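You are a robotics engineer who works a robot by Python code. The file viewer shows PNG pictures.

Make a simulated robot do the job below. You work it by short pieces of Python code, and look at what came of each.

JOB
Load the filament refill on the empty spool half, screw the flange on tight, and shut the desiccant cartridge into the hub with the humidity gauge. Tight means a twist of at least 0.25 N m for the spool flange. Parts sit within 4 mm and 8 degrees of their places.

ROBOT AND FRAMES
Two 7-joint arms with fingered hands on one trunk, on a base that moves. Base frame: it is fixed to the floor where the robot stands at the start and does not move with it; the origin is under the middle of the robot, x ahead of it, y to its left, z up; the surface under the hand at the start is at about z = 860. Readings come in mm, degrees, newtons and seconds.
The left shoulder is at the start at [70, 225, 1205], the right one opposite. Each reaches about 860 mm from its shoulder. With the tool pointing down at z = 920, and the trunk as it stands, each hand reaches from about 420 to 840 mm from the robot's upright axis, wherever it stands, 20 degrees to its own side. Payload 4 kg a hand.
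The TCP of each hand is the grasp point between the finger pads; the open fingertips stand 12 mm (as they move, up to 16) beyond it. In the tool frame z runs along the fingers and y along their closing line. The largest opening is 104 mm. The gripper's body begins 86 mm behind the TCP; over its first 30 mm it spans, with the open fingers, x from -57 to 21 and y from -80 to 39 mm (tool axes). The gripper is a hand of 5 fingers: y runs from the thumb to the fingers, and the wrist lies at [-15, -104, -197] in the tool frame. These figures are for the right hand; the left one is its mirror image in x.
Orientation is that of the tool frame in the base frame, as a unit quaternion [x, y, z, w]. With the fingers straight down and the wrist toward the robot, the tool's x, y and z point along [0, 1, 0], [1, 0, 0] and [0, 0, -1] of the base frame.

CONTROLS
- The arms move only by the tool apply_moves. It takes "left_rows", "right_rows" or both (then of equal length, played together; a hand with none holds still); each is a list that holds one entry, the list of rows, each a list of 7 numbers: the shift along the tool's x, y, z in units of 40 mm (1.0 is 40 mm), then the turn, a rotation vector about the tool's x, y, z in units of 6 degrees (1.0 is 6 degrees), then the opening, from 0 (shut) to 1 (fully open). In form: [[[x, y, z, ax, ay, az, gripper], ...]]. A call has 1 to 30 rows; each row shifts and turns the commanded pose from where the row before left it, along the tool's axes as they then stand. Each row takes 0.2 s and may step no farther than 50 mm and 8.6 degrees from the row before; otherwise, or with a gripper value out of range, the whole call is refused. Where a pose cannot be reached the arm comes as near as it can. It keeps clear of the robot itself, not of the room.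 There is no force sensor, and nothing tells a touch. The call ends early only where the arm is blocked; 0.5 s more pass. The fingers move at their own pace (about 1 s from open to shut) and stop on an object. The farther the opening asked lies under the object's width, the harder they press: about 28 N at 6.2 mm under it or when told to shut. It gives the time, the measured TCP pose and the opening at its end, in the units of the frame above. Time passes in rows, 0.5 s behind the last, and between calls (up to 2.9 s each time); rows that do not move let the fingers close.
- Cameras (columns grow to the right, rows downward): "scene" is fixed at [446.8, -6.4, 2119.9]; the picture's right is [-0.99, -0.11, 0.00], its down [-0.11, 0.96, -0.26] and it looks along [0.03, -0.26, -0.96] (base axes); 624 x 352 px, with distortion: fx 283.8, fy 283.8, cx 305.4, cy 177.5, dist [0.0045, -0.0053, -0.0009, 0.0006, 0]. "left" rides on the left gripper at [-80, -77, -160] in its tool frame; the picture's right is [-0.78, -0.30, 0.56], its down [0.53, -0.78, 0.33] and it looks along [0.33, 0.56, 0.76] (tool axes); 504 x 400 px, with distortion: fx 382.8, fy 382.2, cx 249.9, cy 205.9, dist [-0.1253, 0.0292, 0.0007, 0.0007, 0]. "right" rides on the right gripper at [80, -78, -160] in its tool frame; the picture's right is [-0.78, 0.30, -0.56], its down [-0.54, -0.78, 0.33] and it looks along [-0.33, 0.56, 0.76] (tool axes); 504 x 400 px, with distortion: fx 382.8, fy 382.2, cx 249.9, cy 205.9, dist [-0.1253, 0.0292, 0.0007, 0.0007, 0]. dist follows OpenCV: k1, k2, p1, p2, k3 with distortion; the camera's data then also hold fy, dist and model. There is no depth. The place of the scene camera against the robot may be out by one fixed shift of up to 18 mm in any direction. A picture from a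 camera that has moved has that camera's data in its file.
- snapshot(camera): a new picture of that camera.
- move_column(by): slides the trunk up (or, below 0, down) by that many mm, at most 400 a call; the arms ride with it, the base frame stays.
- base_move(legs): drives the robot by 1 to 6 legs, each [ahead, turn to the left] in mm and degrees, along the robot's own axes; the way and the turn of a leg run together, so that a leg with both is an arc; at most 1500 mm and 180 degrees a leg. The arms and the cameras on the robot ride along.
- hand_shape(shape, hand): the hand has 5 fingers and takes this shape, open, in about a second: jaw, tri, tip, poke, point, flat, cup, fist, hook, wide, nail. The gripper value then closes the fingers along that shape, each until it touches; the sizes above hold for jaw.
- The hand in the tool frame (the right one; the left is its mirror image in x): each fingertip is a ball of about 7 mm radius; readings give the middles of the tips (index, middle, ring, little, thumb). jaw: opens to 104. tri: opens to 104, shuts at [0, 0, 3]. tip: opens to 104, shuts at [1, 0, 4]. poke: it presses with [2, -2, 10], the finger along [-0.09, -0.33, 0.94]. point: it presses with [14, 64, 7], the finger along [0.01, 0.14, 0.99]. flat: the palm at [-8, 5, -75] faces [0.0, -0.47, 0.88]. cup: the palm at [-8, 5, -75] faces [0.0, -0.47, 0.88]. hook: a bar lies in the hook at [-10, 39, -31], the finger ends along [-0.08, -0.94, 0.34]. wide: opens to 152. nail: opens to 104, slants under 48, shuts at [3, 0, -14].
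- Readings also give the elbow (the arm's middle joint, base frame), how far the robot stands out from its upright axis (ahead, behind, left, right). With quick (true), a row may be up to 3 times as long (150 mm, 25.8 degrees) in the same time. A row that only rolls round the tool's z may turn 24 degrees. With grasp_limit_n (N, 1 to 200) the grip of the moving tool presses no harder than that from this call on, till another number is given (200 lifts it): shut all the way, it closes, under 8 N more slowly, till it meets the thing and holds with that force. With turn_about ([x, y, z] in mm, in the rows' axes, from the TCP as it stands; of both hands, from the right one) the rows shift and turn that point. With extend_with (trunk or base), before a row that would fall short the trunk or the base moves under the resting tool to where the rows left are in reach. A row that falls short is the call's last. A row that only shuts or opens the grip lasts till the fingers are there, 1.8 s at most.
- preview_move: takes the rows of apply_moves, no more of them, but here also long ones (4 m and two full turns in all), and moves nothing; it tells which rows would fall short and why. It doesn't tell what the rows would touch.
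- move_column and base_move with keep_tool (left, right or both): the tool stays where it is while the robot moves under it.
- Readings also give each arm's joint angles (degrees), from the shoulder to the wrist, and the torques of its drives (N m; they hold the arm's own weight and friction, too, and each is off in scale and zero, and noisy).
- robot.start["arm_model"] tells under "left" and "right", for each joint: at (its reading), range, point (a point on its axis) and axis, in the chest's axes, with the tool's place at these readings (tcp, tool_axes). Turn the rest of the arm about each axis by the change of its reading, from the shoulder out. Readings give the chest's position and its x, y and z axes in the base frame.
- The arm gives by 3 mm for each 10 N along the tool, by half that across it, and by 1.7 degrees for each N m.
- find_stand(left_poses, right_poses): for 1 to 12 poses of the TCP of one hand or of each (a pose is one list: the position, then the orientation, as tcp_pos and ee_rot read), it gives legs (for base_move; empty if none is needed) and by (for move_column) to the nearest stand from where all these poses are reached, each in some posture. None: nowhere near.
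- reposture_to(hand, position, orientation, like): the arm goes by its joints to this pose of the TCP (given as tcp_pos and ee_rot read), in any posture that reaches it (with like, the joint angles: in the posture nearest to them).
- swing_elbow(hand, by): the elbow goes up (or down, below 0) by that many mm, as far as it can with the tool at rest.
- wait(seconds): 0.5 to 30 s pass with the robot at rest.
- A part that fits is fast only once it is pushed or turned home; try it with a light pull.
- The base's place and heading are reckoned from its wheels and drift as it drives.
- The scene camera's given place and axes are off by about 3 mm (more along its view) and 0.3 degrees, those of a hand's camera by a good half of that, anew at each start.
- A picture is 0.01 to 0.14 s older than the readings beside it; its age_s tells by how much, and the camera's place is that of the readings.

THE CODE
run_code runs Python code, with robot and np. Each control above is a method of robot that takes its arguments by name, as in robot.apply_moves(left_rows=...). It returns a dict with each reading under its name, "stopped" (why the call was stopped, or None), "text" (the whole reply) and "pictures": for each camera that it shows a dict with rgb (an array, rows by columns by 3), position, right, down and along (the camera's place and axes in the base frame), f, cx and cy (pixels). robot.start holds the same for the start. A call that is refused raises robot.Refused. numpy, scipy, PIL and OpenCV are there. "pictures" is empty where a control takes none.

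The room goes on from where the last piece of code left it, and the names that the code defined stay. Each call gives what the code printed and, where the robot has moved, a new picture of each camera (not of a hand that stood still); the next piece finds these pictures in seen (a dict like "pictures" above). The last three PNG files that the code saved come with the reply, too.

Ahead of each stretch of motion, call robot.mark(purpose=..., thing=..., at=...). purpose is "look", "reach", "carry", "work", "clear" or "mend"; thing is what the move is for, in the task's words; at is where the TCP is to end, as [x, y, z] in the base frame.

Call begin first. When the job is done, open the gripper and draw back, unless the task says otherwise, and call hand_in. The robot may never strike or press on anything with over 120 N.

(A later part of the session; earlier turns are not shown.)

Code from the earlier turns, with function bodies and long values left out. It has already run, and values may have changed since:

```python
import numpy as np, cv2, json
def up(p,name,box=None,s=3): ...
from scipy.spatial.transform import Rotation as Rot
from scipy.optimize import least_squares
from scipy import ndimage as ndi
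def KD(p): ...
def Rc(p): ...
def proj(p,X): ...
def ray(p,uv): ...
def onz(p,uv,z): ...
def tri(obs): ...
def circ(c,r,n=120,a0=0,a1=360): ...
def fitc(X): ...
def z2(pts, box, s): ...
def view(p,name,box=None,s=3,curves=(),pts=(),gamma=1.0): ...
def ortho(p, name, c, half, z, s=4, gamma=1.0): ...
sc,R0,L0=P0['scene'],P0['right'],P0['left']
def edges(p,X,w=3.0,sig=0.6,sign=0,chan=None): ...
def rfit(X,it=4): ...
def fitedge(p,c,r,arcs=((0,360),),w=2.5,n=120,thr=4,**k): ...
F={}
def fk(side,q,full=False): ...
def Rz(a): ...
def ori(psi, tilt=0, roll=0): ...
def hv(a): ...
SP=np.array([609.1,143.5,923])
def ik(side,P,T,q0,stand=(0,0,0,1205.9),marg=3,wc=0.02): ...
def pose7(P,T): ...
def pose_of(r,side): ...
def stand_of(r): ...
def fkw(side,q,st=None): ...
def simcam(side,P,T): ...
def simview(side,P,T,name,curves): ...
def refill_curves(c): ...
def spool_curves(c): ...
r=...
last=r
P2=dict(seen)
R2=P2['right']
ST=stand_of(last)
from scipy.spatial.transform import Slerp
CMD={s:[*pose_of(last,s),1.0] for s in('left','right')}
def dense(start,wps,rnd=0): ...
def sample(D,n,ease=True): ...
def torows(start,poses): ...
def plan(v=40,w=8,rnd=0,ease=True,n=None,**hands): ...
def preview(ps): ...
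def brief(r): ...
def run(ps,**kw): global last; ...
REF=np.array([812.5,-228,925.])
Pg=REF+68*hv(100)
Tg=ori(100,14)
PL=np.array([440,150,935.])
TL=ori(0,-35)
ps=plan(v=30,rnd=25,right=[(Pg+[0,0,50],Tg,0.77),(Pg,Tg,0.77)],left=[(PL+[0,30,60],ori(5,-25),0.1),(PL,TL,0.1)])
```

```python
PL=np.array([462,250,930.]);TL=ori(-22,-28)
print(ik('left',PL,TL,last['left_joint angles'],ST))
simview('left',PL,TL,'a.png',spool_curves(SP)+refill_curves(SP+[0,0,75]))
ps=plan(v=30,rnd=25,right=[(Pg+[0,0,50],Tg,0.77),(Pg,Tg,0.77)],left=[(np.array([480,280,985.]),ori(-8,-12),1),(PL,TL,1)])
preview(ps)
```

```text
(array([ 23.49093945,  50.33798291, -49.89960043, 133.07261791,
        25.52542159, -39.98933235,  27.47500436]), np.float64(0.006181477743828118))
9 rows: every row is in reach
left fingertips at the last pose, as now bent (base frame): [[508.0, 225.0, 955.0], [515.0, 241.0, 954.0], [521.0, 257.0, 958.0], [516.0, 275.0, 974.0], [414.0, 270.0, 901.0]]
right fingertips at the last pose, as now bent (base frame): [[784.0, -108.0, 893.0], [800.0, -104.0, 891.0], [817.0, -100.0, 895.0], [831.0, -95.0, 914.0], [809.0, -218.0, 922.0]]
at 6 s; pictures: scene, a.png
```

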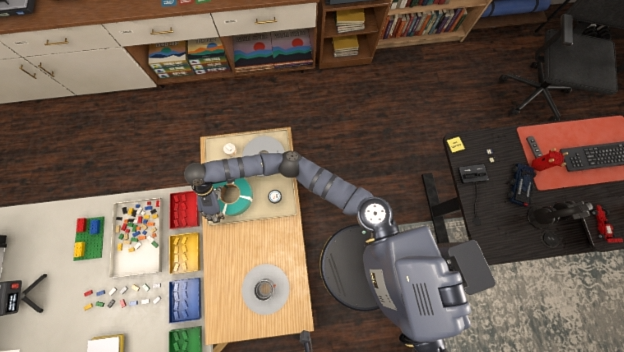

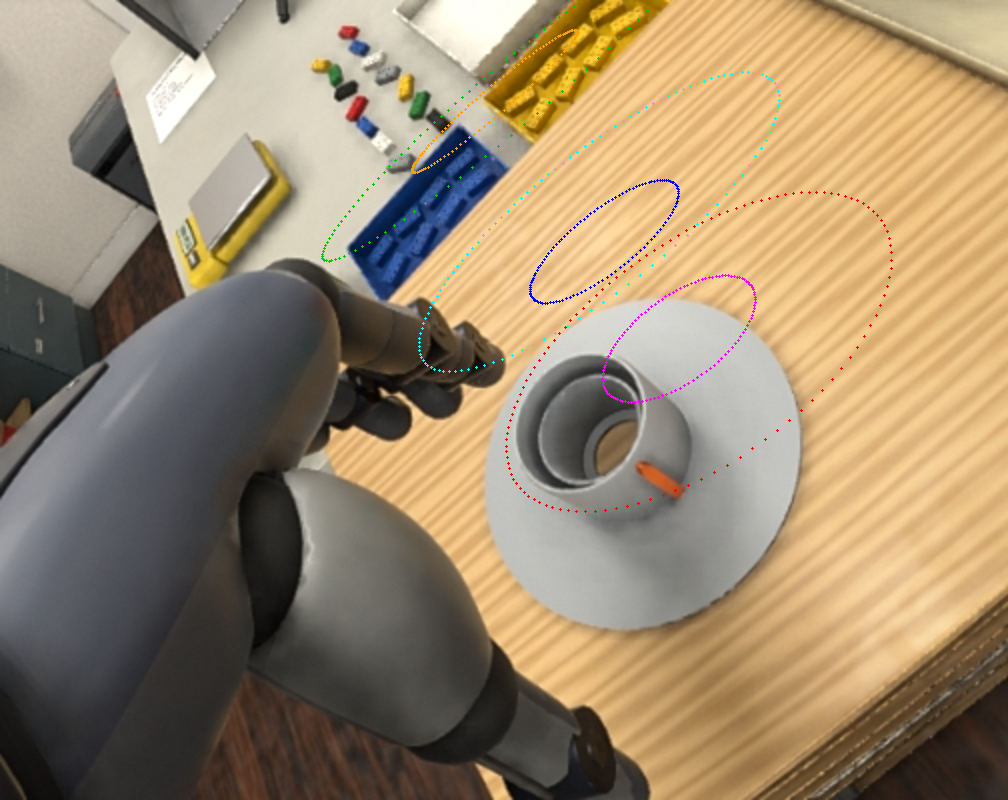

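```python
robot.mark(purpose="reach",thing="filament refill",at=list(map(float,Pg)))
r=run(ps)
```

```text
t 7.9 stopped None
left [460.9 250.2 929. ] err [-1.1  0.2 -1. ] rot err [ 0.06  0.06 -0.09] w 103.5 
  q [35.0, 55.1, -63.2, 133.0, 18.6, -36.5, 40.4] tq [10.37, 4.61, 5.63, 2.78, 0.15, 0.97, -0.01] 
  tips [[-6.0, 58.1, 3.8], [10.1, 58.7, 3.3], [28.0, 59.5, -0.2], [42.7, 57.1, -18.5], [0.7, -58.2, 2.8]]
right [ 798.6 -160.9  908.6] err [-2.1  0.1 -1.4] rot err [-0.42  0.11 -0.31] w 85.8 
  q [66.6, 54.0, -61.1, 55.4, 95.6, -85.3, -78.3] tq [14.24, 5.17, 6.0, 2.46, 0.56, 0.15, 0.03] 
  tips [[5.5, 47.9, 5.7], [-11.1, 45.8, 4.0], [-27.2, 47.8, 0.4], [-41.4, 44.8, -12.9], [-0.1, -44.6, 4.7]]
at 8 s; pictures: scene, right, left
```

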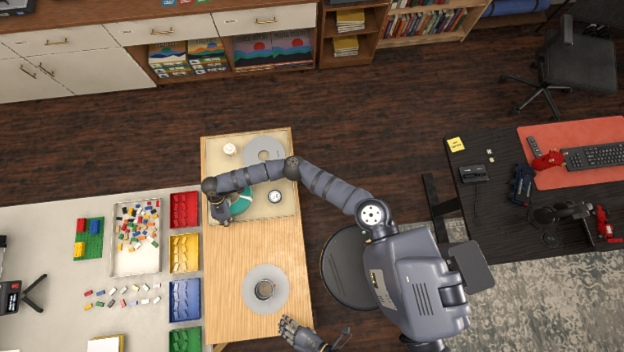

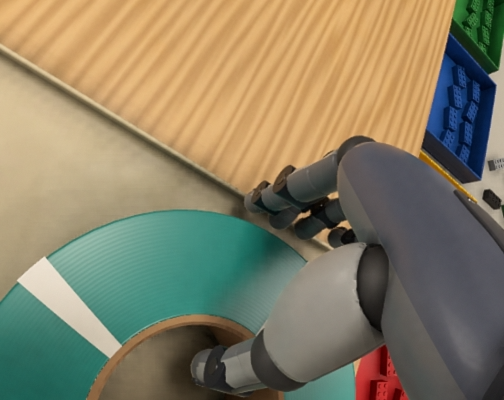

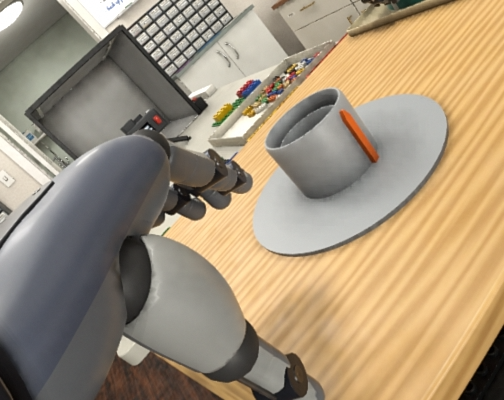

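```python
P3=dict(seen); R3=P3['right']; L3=P3['left']; r3=last
for z in (922,924,926,928,930):
    a=fitedge(R3,(812.5,-228,z),45.5,arcs=((110,210),),w=9,n=240,chan=(1,-1,0),thr=2)[0]
    b=fitedge(R3,(812.5,-228,z),90.5,arcs=((100,185),),w=9,n=240,chan=(1,-1,0),thr=2)[0]
    print(z,a,b)
view(R3,'a.png',(0,170,360,400),4,curves=refill_curves((812.5,-228,925)))
view(L3,'b.png',(240,70,460,270),6,curves=spool_curves(SP))
view(L3,'c.png',(255,80,395,205),9)
```

```text
922 (array([ 812.95, -228.11]), np.float64(45.86), np.float64(0.04), 54) (array([ 812.68, -227.91]), np.float64(90.99), np.float64(0.05), 50)
924 (array([ 811.87, -227.88]), np.float64(45.29), np.float64(0.04), 55) (array([ 811.56, -227.66]), np.float64(89.8), np.float64(0.05), 50)
926 (array([ 810.83, -227.67]), np.float64(44.75), np.float64(0.04), 55) (array([ 810.53, -227.47]), np.float64(88.72), np.float64(0.05), 50)
928 (array([ 809.73, -227.44]), np.float64(44.16), np.float64(0.04), 55) (array([ 809.44, -227.24]), np.float64(87.57), np.float64(0.05), 50)
930 (array([ 808.64, -227.2 ]), np.float64(43.58), np.float64(0.04), 55) (array([ 808.36, -227.01]), np.float64(86.43), np.float64(0.05), 50)
at 8 s; pictures: a.png, b.png, c.png
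```

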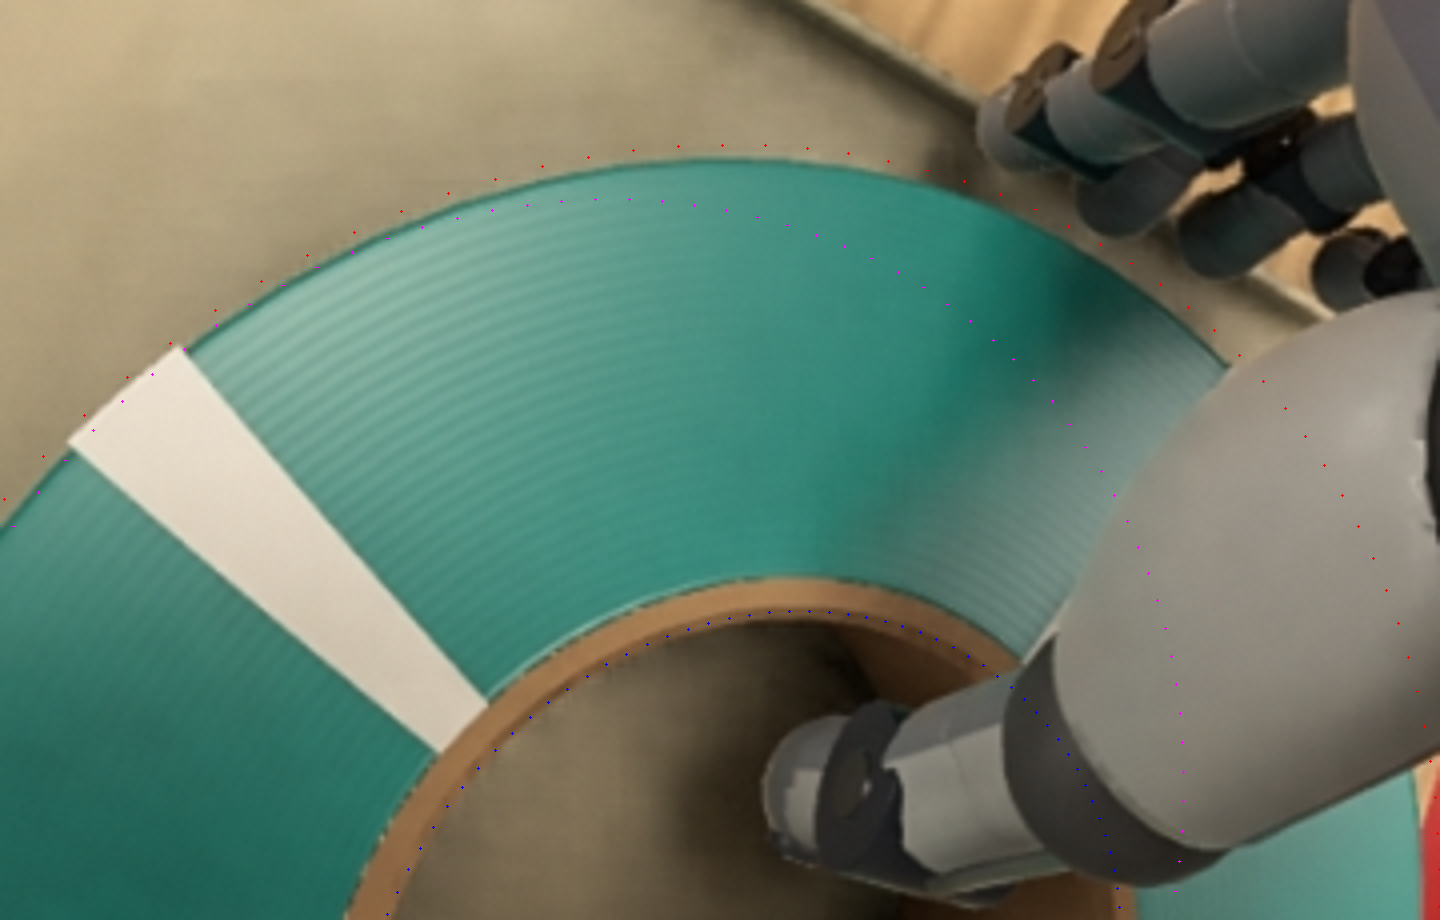

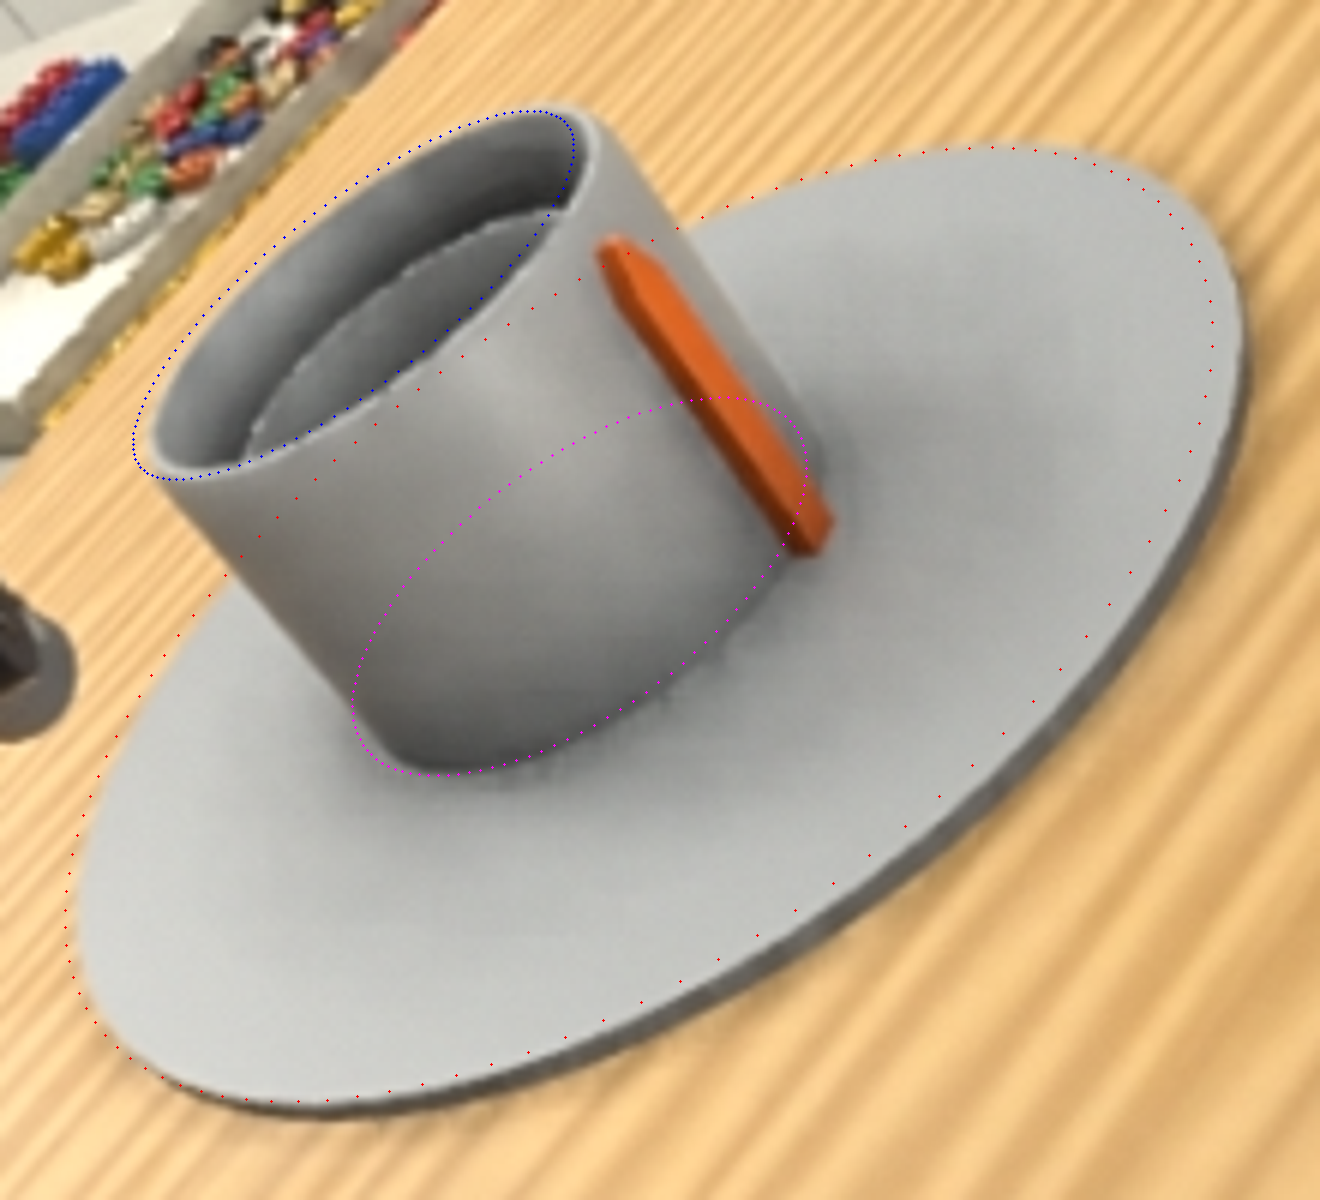

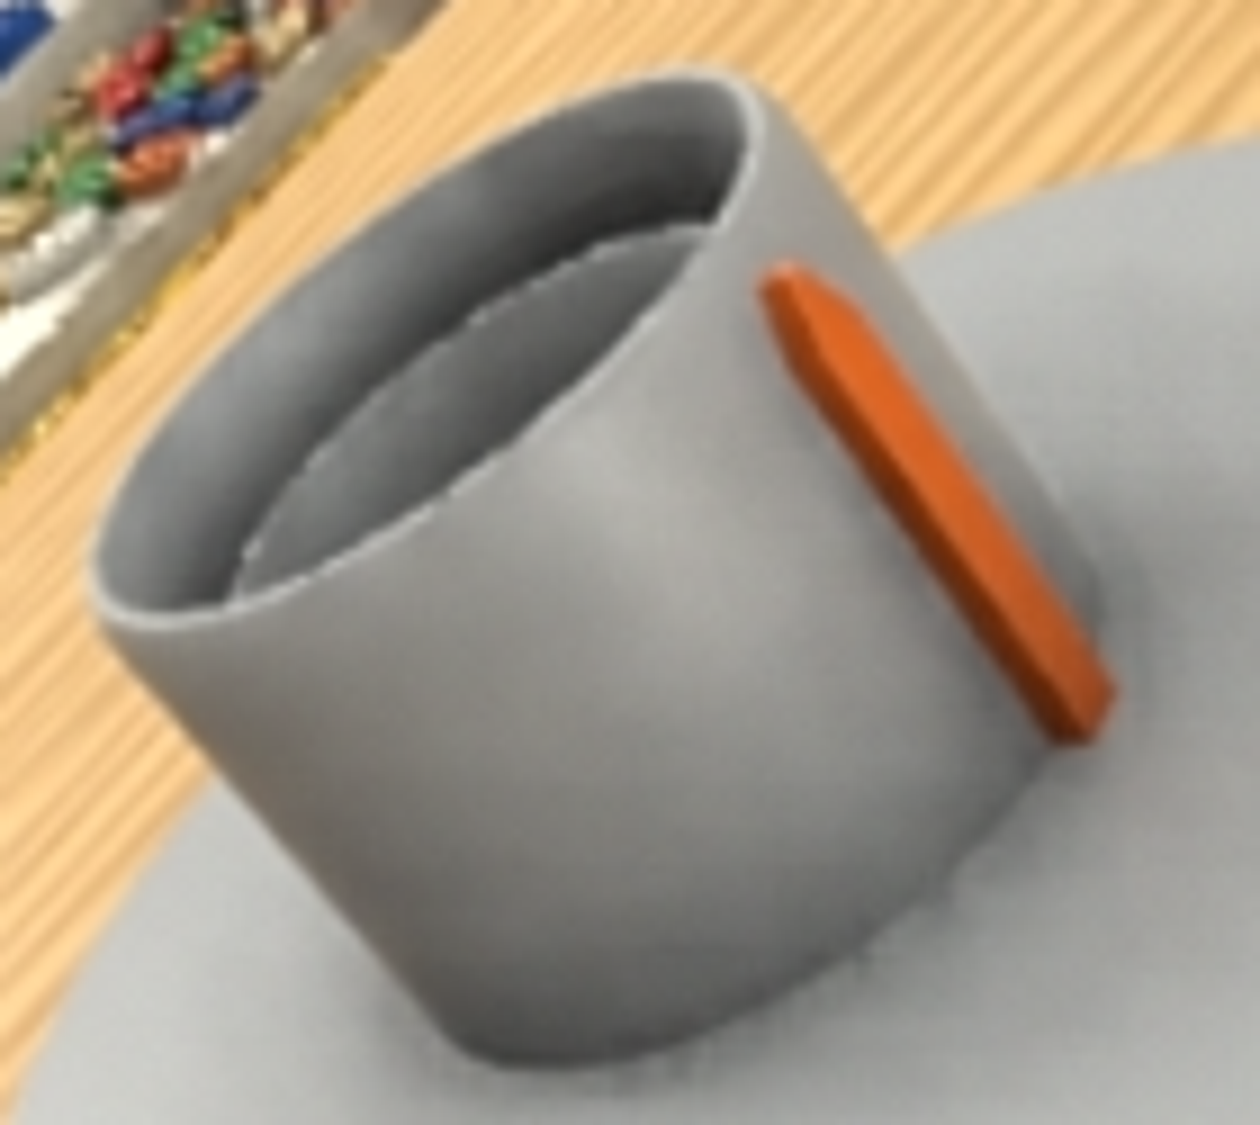

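```python
robot.mark(purpose="carry",thing="filament refill",at=[674,140,935])
r=run({'right':[(Pg,Tg,0.0)]})
P4={'right':robot.snapshot(camera='right')['pictures']['right']}; r4=last
ps=plan(v=10,right=[(Pg+[0,0,30],Tg,0)]); r=run(ps)
```

```text
t 9.0 stopped None
left [461.2 250.2 929.3] err [-0.8  0.2 -0.7] rot err [ 0.06  0.06 -0.09] w 103.5 
  q [35.1, 55.1, -63.2, 133.0, 18.8, -36.6, 40.3] tq [10.22, 4.06, 5.61, 2.37, 0.08, 0.99, 0.07] 
  tips [[-6.0, 58.1, 3.8], [10.1, 58.7, 3.3], [28.0, 59.5, -0.2], [42.7, 57.1, -18.5], [0.7, -58.2, 2.8]]
right [ 800.2 -160.6  910.8] err [-0.5  0.4  0.8] rot err [ 0.05  0.04 -0.29] w 55.3 
  q [66.6, 54.0, -61.0, 55.2, 95.8, -85.3, -78.6] tq [13.88, 4.15, 5.75, 2.55, 0.94, 0.15, 0.05] 
  tips [[5.8, 43.2, 6.8], [-10.6, 40.0, 4.3], [-27.0, 42.3, 0.1], [-42.3, 41.9, -12.0], [1.2, -19.2, 1.9]]
t 10.8 stopped None
left [462.7 250.9 928.8] err [ 0.7  0.9 -1.2] rot err [0.04 0.08 0.  ] w 103.5 
  q [35.2, 55.1, -63.2, 133.0, 18.9, -36.6, 40.3] tq [10.25, 4.73, 5.73, 2.66, 0.12, 0.85, 0.03] 
  tips [[-6.0, 58.1, 3.8], [10.1, 58.7, 3.3], [28.0, 59.5, -0.2], [42.7, 57.1, -18.5], [0.7, -58.2, 2.8]]
right [ 798.5 -160.   940.3] err [-2.2  1.   0.3] rot err [ 0.03  0.18 -0.08] w 54.2 
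  q [69.8, 55.1, -61.4, 57.2, 96.5, -88.2, -76.3] tq [19.12, 5.96, 9.83, 3.32, 0.35, -0.04, 0.13] 
  tips [[6.6, 43.9, 6.4], [-10.6, 40.0, 4.3], [-27.0, 40.6, -0.8], [-42.3, 41.9, -12.0], [1.2, -19.2, 1.9]]
at 11 s; pictures: scene, right
```

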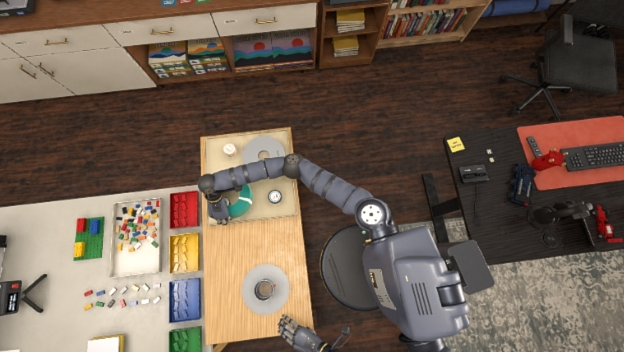

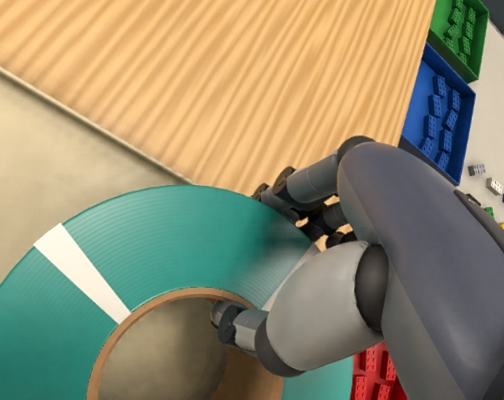

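```python
P5=dict(seen); r5=last
def ring(c,Rm,r,dz,a0,a1,n):
    a=np.radians(np.linspace(a0,a1,n)); return np.array(c)+np.c_[r*np.cos(a),r*np.sin(a),np.full(n,dz)]@Rm.T
def tiltR(tx,ty): return Rot.from_rotvec([tx,ty,0],degrees=True).as_matrix()
def ringres(p,E,c,Rm,r,dz):
    n=Rm[:,2]; o=np.array(c)+dz*n; d=ray(p,E); t=((o-p['position'])@n)/(d@n); X=p['position']+d*t[:,None]-o
    # residual in pixels
    u=X/np.linalg.norm(X,axis=1,keepdims=True); Y=o+u*r; tg=np.cross(n,u); a=proj(p,Y); b=proj(p,Y+tg*0.5); tt=(b-a)/np.linalg.norm(b-a,axis=1,keepdims=True)
    return (E-a)[:,0]*tt[:,1]-(E-a)[:,1]*tt[:,0]
def fitbody(x0,specs,ws=(6,2.5,1.5),free=(0,1,2,3,4)):
    """x=(cx,cy,cz,tx,ty); specs: (p,r,dz,a0,a1,kw)"""
    x=np.array(x0,float); free=list(free)
    for w in ws:
        Es=[]
        for p,r,dz,a0,a1,kw in specs:
            kw=dict(kw); thr=kw.pop('thr',2)
            X=ring(x[:3],tiltR(*x[3:5]),r,dz,a0,a1,max(8,int(abs(a1-a0)/2.5))); e,s=edges(p,X,w=w,**kw)
            k=(s>thr)&(e[:,0]>2)&(e[:,0]<p['rgb'].shape[1]-3)&(e[:,1]>2)&(e[:,1]<p['rgb'].shape[0]-3); Es.append(e[k])
        def f(y):
            z=x.copy(); z[free]=y
            return np.concatenate([ringres(sp[0],E,z[:3],tiltR(*z[3:5]),sp[1],sp[2]) for sp,E in zip(specs,Es) if len(E)])
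        o=least_squares(f,x[free],loss='soft_l1',f_scale=0.3); x[free]=o.x
    rs=[(len(E),round(float(np.mean(q)),2),round(float(np.std(q)),2)) for sp,E in zip(specs,Es) if len(E) for q in [ringres(sp[0],E,x[:3],tiltR(*x[3:5]),sp[1],sp[2])]]
    return x,rs,Es
G=dict(chan=(1,-1,0))
def rspec(p): return [(p,90,0,112,205,G),(p,45.3,0,110,225,G)]
for nm,p,x0 in [('R3',R3,(812,-227.8,923.5,0,0)),('P4',P4['right'],(811,-217,923.5,0,0)),('P5',P5['right'],(809,-216,952,0,0))]:
    x,rs,Es=fitbody(x0,rspec(p),ws=(10,4,1.5)); print(nm,np.round(x,2),rs)
    if nm!='R3': view(p,'a.png' if nm=='P4' else 'b.png',(0,150,380,400),3,curves=[ring(x[:3],tiltR(*x[3:]),r,dz,0,360,120) for r,dz in((90,0),(45.3,0),(41.5,0),(41.5,-59))])
x5=x
view(seen['scene'],'c.png',(190,130,310,240),9)
```

```text
R3 [ 8.1172e+02 -2.2789e+02  9.2493e+02 -1.8000e-01 -2.6000e-01] [(25, -0.0, 0.13), (35, 0.02, 0.16)]
P4 [ 8.0706e+02 -2.1726e+02  9.2595e+02 -2.8000e-01  1.6000e-01] [(30, -0.08, 0.38), (41, 0.02, 0.09)]
P5 [ 805.41 -217.36  950.56    2.25    2.05] [(29, -0.1, 0.44), (41, 0.02, 0.13)]
at 11 s; pictures: a.png, b.png, c.png
```

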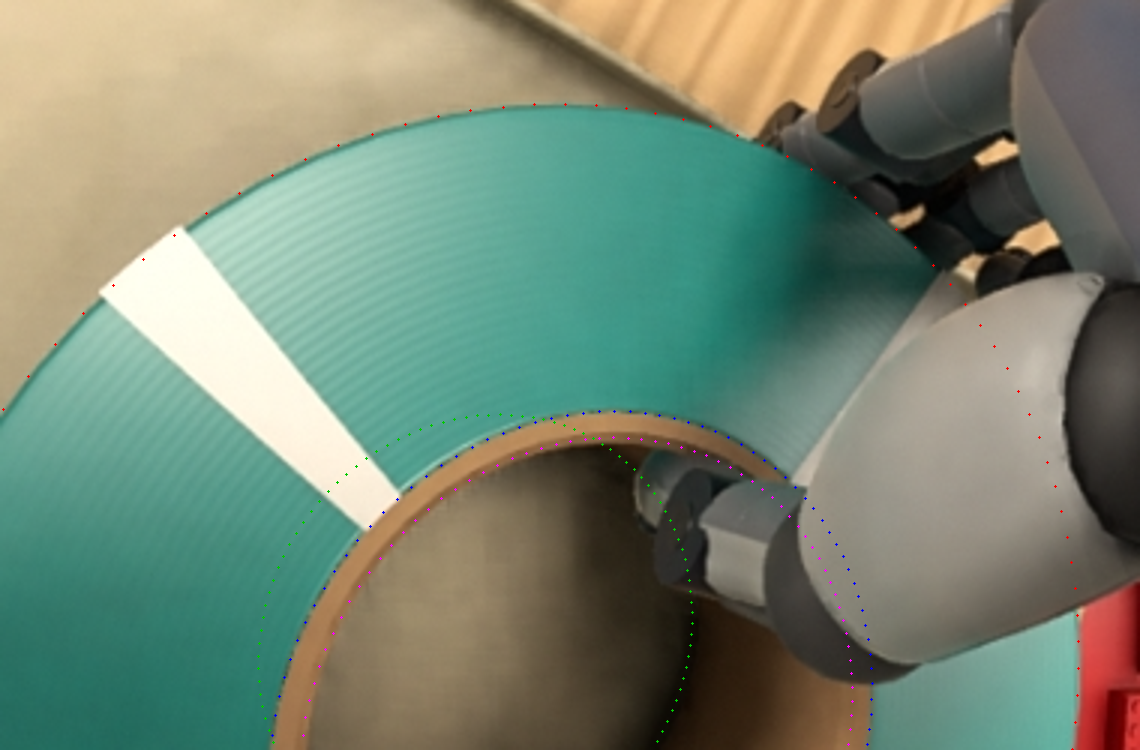

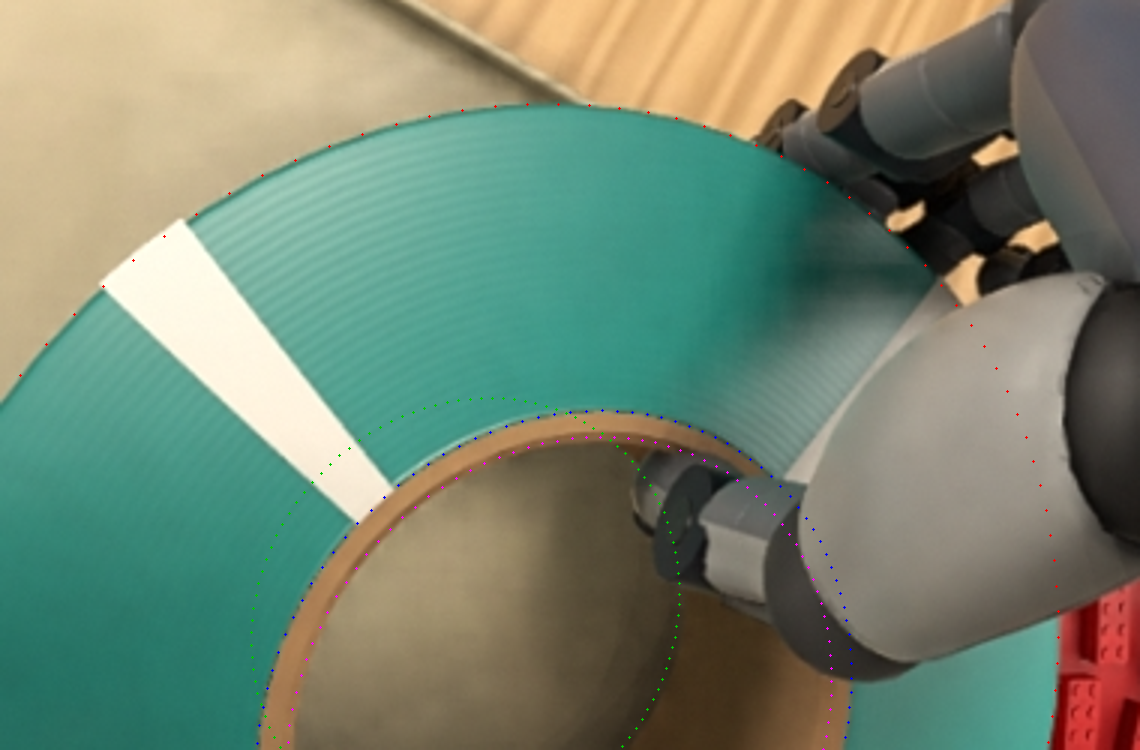

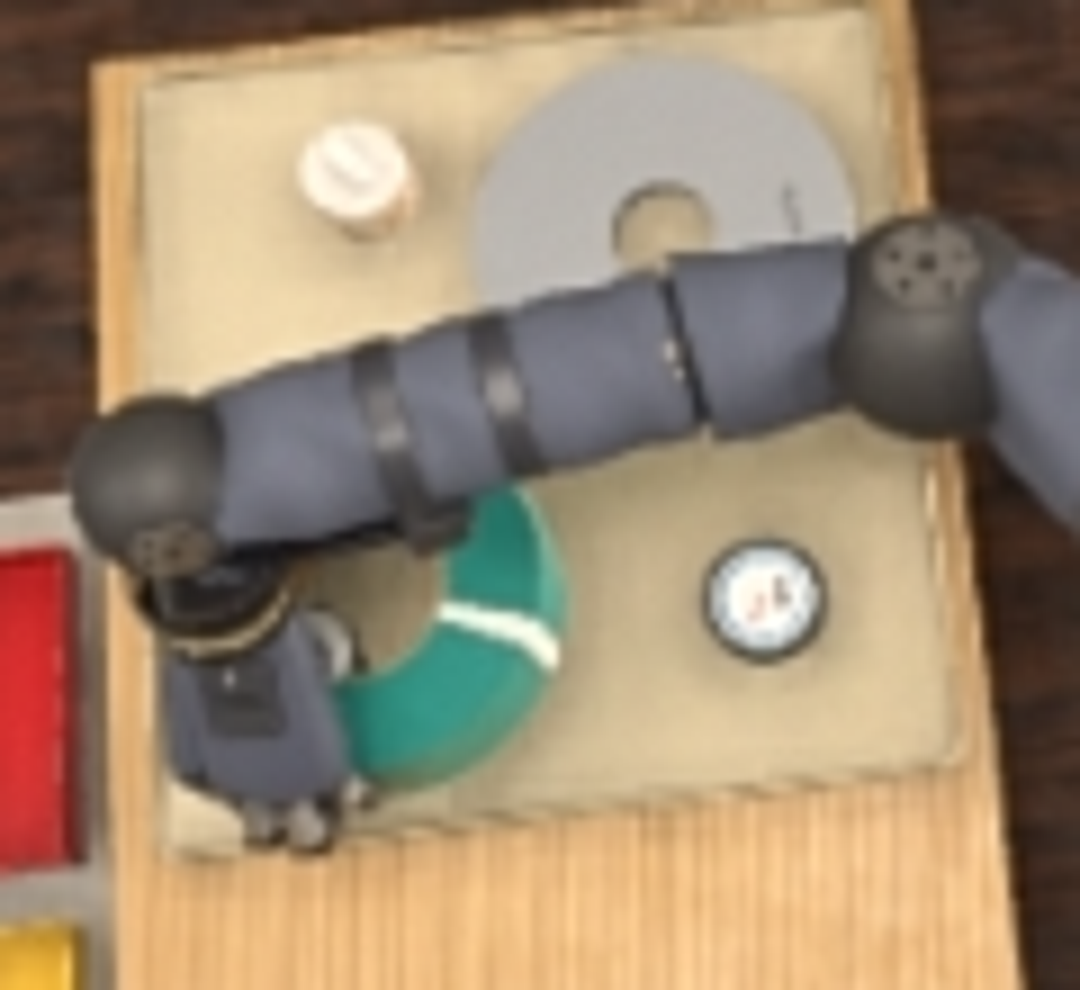

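```python
def line_edges(p,A,B,n=25,w=4,**k):
    X=np.linspace(A,B,n); e,s=edges(p,X,w=w,**k); return e,s
def onplane(p,E,o,n):
    d=ray(p,E); t=((o-p['position'])@n)/(d@n); return p['position']+d*t[:,None]
def strap_ang(p,x,a0,half=4.4,r0=52,r1=86):
    Rm=tiltR(*x[3:5]); c=x[:3]; a=a0
    for w in (8,3):
        out=[]
        for sg in(-1,1):
            u=Rm@hv(a+sg*half); e,s=line_edges(p,c+r0*u,c+r1*u,w=w,chan=(1,0,0)); X=(onplane(p,e,c,Rm[:,2])-c)@Rm
            out.append(np.median((np.degrees(np.arctan2(X[:,1],X[:,0]))-a+180)%360-180)+a)
        a=np.mean(out)
    return a,out[1]-out[0]
x2=np.array([812.5,-227.1,925,0,0])
print('R2 straps',strap_ang(R2,x2,83.5),strap_ang(R2,x2,173.5))
sb=onz(R2,z2([(556,843),(621,836)],(0,215),5),865); d=sb[:,:2]-x2[:2]; print('slot edges',np.degrees(np.arctan2(d[:,1],d[:,0])),np.linalg.norm(d,axis=1),np.linalg.norm(sb[0]-sb[1]))
print('P5 strap',strap_ang(P5['right'],x5,172))
B_=dict(chan=(-1,0,1),thr=1); Y=dict(chan=(.33,.33,.33),thr=2)
xs,rs,Es=fitbody((605,141,863,0,0),[(L3,100,0,-60,110,B_),(L3,100,0,130,270,Y)],ws=(3,1.5,1),free=(0,1,2)); print(xs,rs)
xs0,rs,Es0=fitbody((607,142,866,0,0),[(L0,100,0,-60,110,B_),(L0,100,0,130,270,Y)],ws=(3,1.5,1),free=(0,1,2)); print(xs0,rs)
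ht=z2([(690,72),(742,110),(730,205),(600,370),(440,510),(250,595),(150,615),(103,570),(150,450),(300,280),(500,140)],(255,80),9)
for dz in (58,60,62,64): print(dz,fitc(onz(L3,ht,xs[2]+dz)))
kb=onz(L3,z2([(1090,742),(1117,692)],(255,80),9),xs[2]); d=kb[:,:2]-xs[:2]; print('key',np.degrees(np.arctan2(d[:,1],d[:,0])),np.linalg.norm(d,axis=1),np.linalg.norm(kb[0]-kb[1]))
c=xs[:3]
view(L3,'a.png',(240,70,460,270),6,curves=[circ(c,100),circ(c,40),circ(c+[0,0,61],37),circ(c+[0,0,55],40),np.linspace(c+44*hv(-154),c+44*hv(-154)+[0,0,50],11)])
```

```text
R2 straps (np.float64(83.12215024654392), np.float64(8.207757385671869)) (np.float64(173.1993782174464), np.float64(8.15696099300797))
slot edges [-58.23246791 -43.00978627] [42.50371338 42.64383416] 11.278867795027248
P5 strap (np.float64(171.54100234941615), np.float64(8.079813332991733))
[601.96217929 143.26283817 865.04118863   0.           0.        ] [(49, -0.08, 0.3), (55, 0.01, 0.22)]
[607.60007235 142.80816771 866.68641927   0.           0.        ] [(68, -0.01, 0.08), (56, -0.0, 0.21)]
58 (array([603.3842318 , 142.07493477]), np.float64(37.73312307515707), np.float64(0.7213793783668542))
60 (array([597.84399055, 143.65063641]), np.float64(37.04991595738608), np.float64(0.708317869386381))
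62 (array([592.30374929, 145.22633806]), np.float64(36.36670883961716), np.float64(0.695256360405911))
64 (array([586.76350804, 146.8020397 ]), np.float64(35.683501721846454), np.float64(0.6821948514254768))
key [-158.31736731 -149.77284512] [44.29241065 44.38173359] 6.606464748348774
at 11 s; pictures: a.png
```

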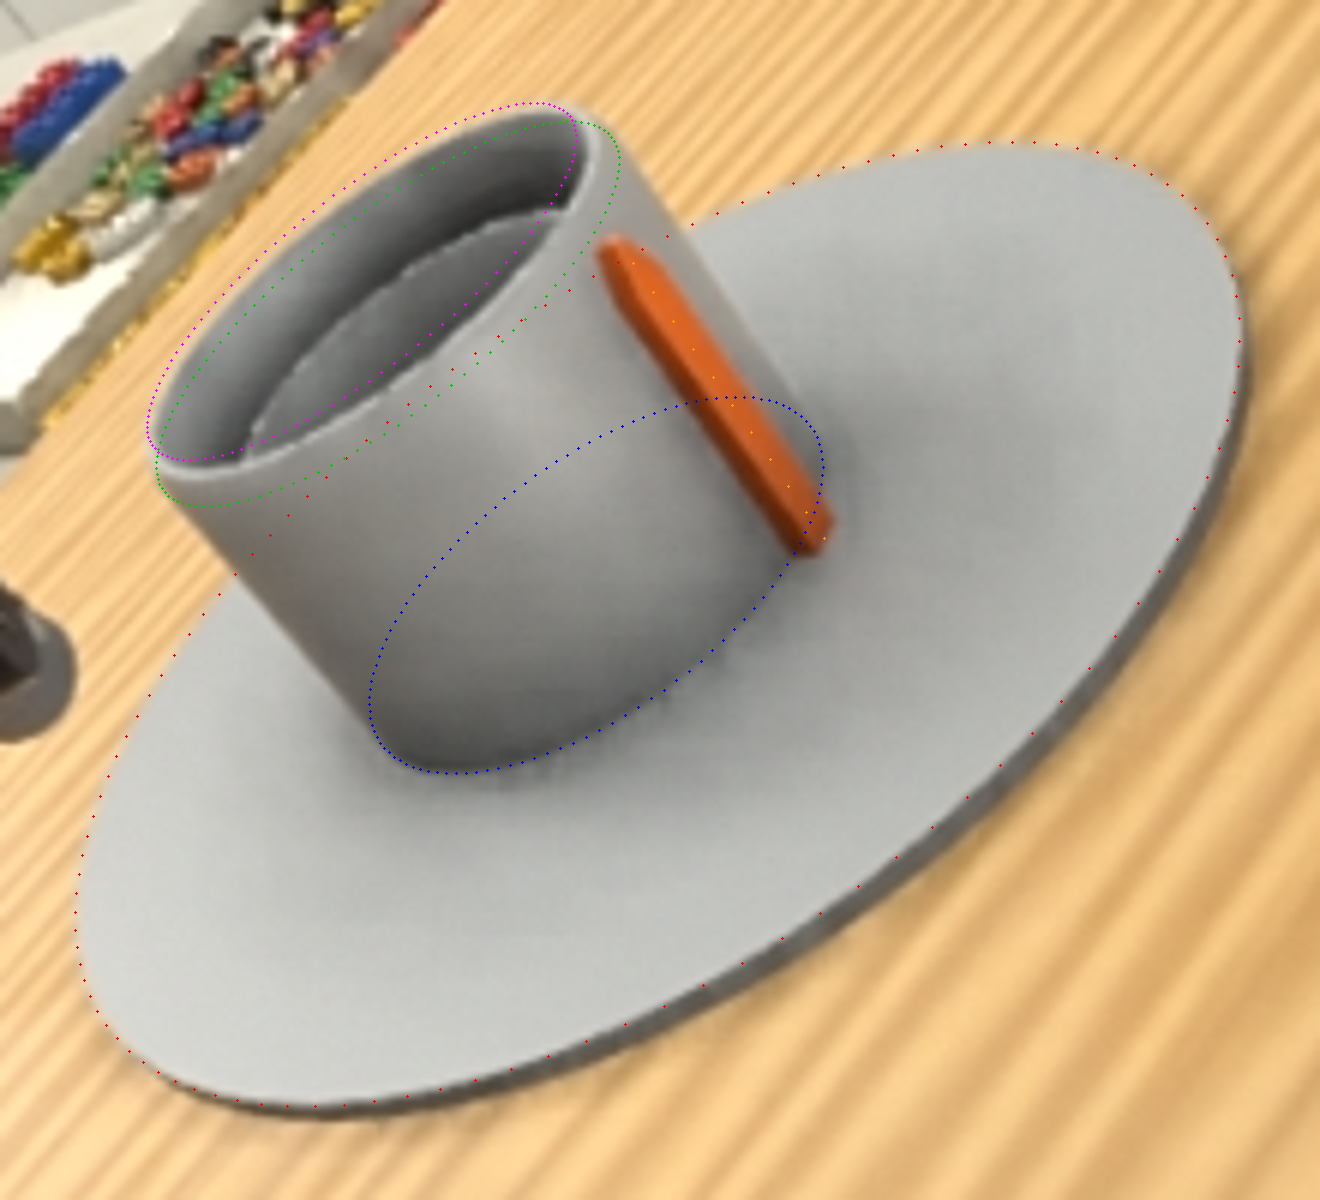

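```python
def inhand(r,side,c,Rm):
    P,T=pose_of(r,side); return T.T@(np.array(c)-P),T.T@Rm
def tcp_for(H,c,Rm):
    T=Rm@H[1].T; return np.array(c,float)-T@H[0],T
H=inhand(r5,'right',x5[:3],tiltR(*x5[3:])@Rz(171.54+135.5)); print(H[0])
c0=x5[:3]; c1=np.array([604,143,1000.]); wps=[]
for s in np.linspace(0.125,1,8):
    c=c0+(c1-c0)*s; c[2]=c0[2]+(1008-c0[2])*min(1,np.sin(min(s*2,1)*np.pi/2))-8*max(0,(s-0.75)/0.25)
    k=max(0,1-2*s); wps.append((*tcp_for(H,c,tiltR(*(x5[3:]*k))@Rz(-52.96+(-154.1+52.96)*s)),0))
ps=plan(v=32,w=7,rnd=15,right=wps); preview(ps); print(wps[-1][0])
```

```text
[  3.1047086  -58.45979197   3.94533761]
17 rows: every row is in reach
right fingertips at the last pose, as now bent (base frame): [[700.0, 143.0, 966.0], [696.0, 126.0, 971.0], [698.0, 110.0, 975.0], [702.0, 95.0, 987.0], [641.0, 140.0, 989.0]]
[661.08896103 138.3811862  987.26150446]
at 11 s; pictures: scene
```

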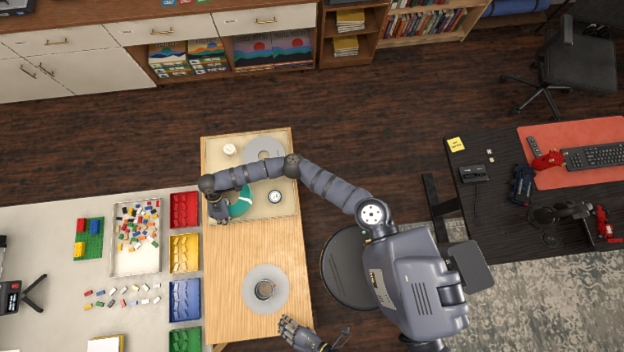

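```python
robot.mark(purpose="carry",thing="filament refill",at=[661,138,932])
r6=run(ps)
P6={k:robot.snapshot(camera=k)['pictures'][k] for k in('left','right')}
view(P6['left'],'a.png',(150,0,480,280),4)
view(P6['right'],'b.png',(0,150,380,400),4)
```

```text
t 14.7 stopped None
left [462.4 250.3 930. ] err [ 0.4  0.3 -0. ] rot err [0.04 0.08 0.  ] w 103.5 
  q [35.3, 55.1, -63.1, 133.1, 19.0, -36.7, 40.3] tq [9.7, 5.32, 6.01, 2.34, 0.07, 0.93, 0.0] 
  tips [[-6.0, 58.1, 3.8], [10.1, 58.7, 3.3], [28.0, 59.5, -0.2], [42.7, 57.1, -18.5], [0.7, -58.2, 2.8]]
right [660.  139.3 985.6] err [-1.1  0.9 -1.7] rot err [-0.72  0.01  0.28] w 54.2 
  q [76.9, 29.1, -71.5, 93.0, 57.8, -102.2, 81.4] tq [21.04, 0.21, 9.96, 2.18, -0.24, 0.09, -0.03] 
  tips [[6.6, 43.9, 6.4], [-10.8, 41.1, 4.0], [-27.0, 40.6, -0.8], [-42.3, 41.9, -12.0], [0.5, -20.2, 3.3]]
at 15 s; pictures: scene, right, a.png, b.png
```

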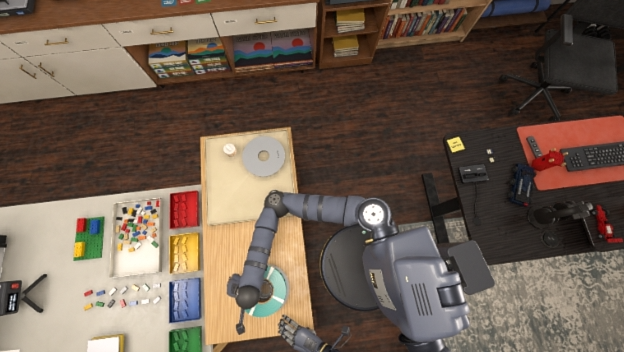

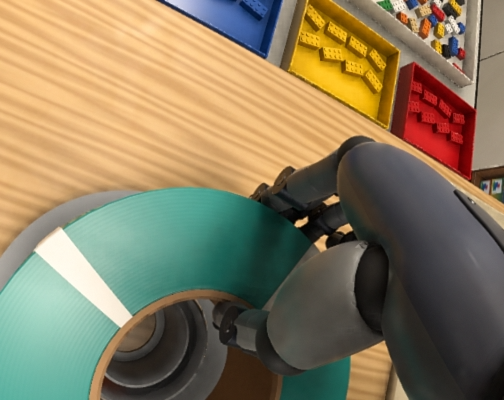

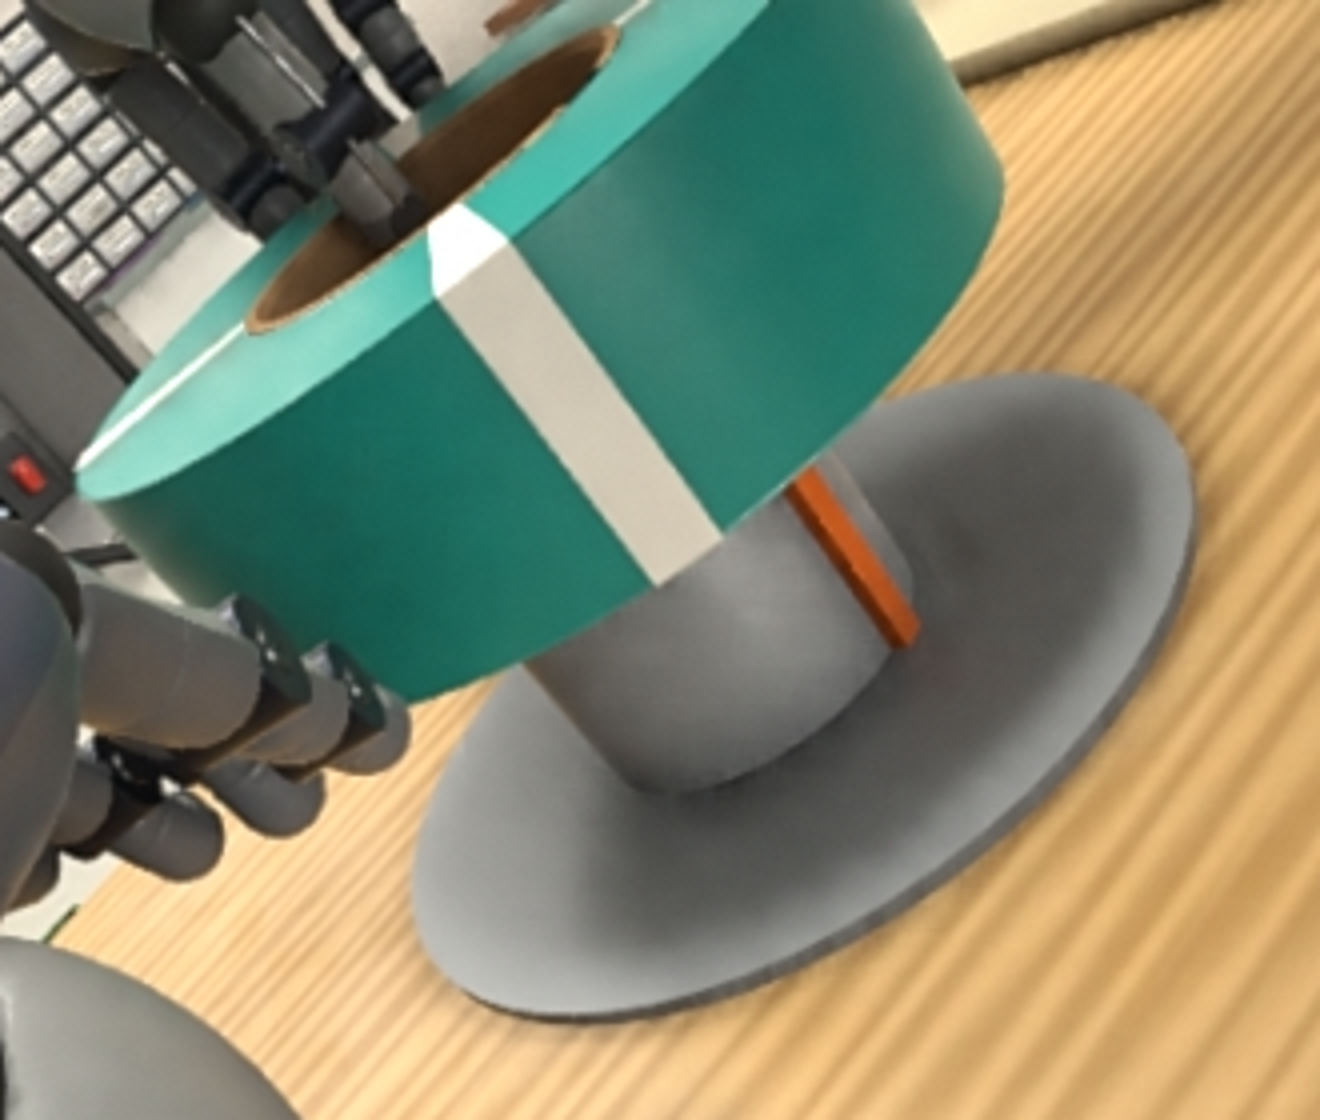

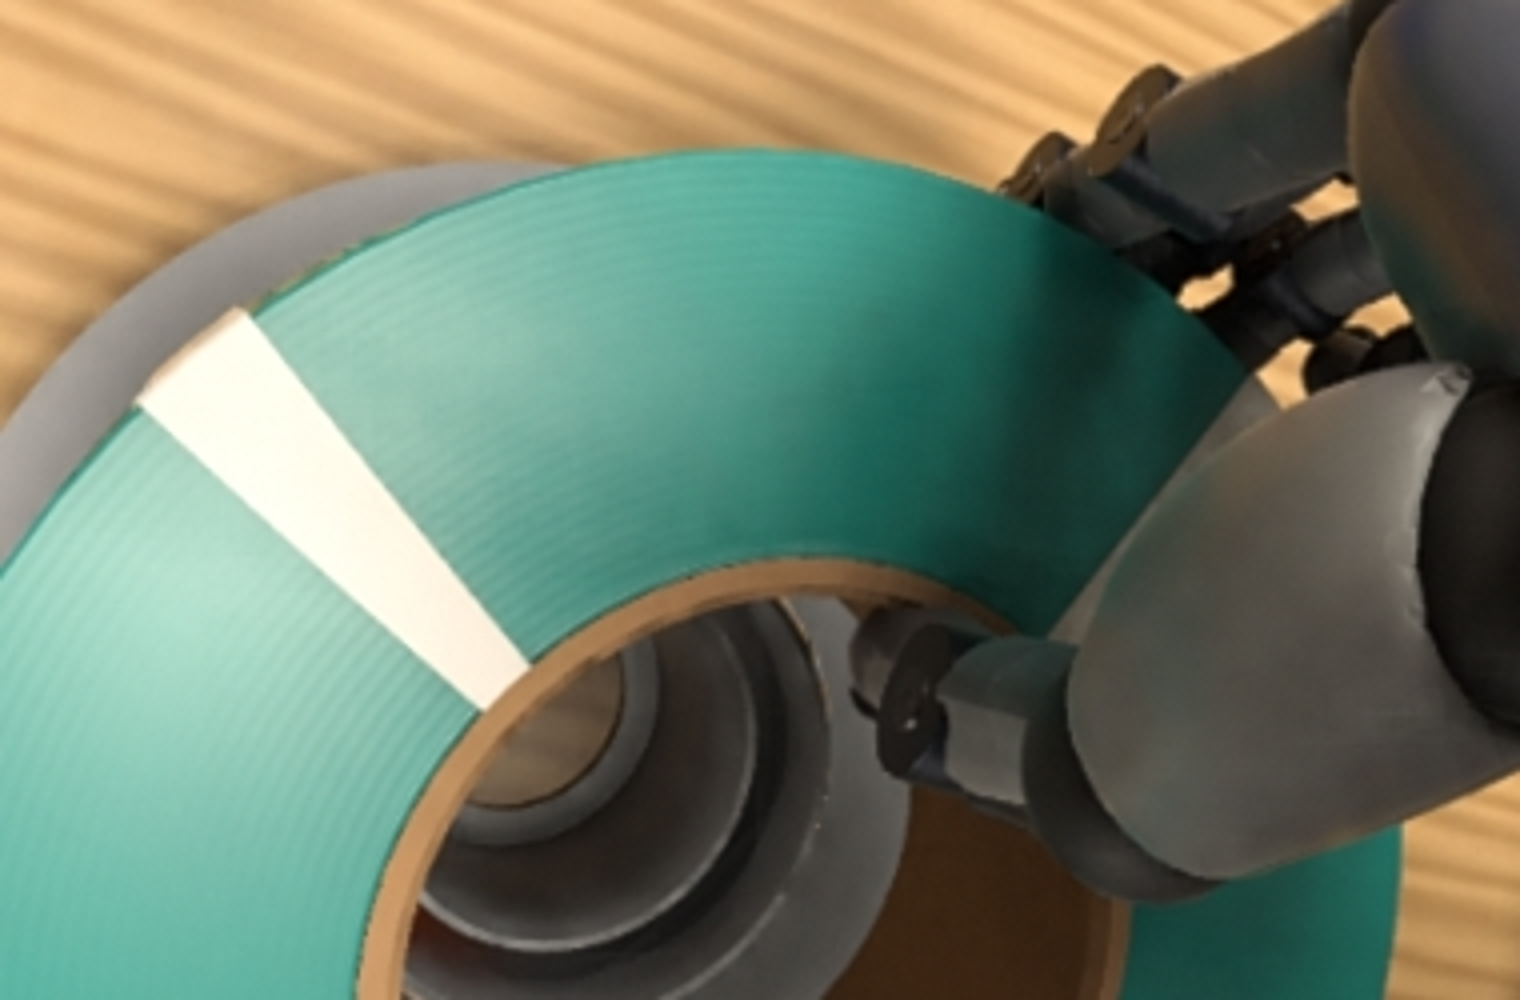

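```python
L6,R6=P6['left'],P6['right']
xr,rs,Es=fitbody((603,143,996,0,0),[(R6,90,0,8,60,G),(R6,90,0,90,110,G),(R6,45.3,0,10,125,G),(R6,90,0,-105,-75,G),(R6,45.3,0,-115,-85,G)],ws=(8,4,1.5)); print('right cam refill',np.round(xr,2),rs,strap_ang(R6,xr,70))
HR=58.5
xl,rs,Es=fitbody(xr,[(L6,90,0,85,215,dict()),(L6,90,-HR,135,240,G),(L6,45.3,0,70,260,G)],ws=(10,4,1.5)); print('left cam refill',np.round(xl,2),rs)
xs6,rs,Es=fitbody(xs,[(L6,100,0,-75,-35,B_),(L6,100,0,60,110,B_),(L6,100,0,130,270,Y)],ws=(3,1.5,1),free=(0,1,2)); print('left cam spool',xs6,rs)
def rcurves(x): return [ring(x[:3],tiltR(*x[3:5]),r,dz,0,360,120) for r,dz in((90,0),(45.3,0),(41.5,-HR),(90,-HR))]
view(L6,'a.png',(150,0,480,280),4,curves=rcurves(xl)+[circ(xs6[:3],100)])
c=xs6[:3]
view(R6,'b.png',(0,180,300,400),5,gamma=0.6,curves=[circ(c,100),circ(c+[0,0,58.5],37.5),circ(c+[0,0,47],30),rcurves(xr)[2],circ(c,22)])
```

```text
right cam refill [ 6.0306e+02  1.4059e+02  9.9924e+02 -1.0900e+00 -2.3000e-01] [(20, 0.01, 0.15), (41, -0.0, 0.1)] (np.float64(71.3781961475121), np.float64(8.11628648186013))
left cam refill [580.54 149.46 999.55  -2.29   2.91] [(38, -0.4, 1.19), (33, 0.37, 1.17), (48, -0.44, 1.1)]
left cam spool [602.46712487 143.84905341 864.99854376   0.           0.        ] [(11, 0.27, 0.56), (20, -0.13, 0.2), (54, 0.03, 0.3)]
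at 15 s; pictures: a.png, b.png
```

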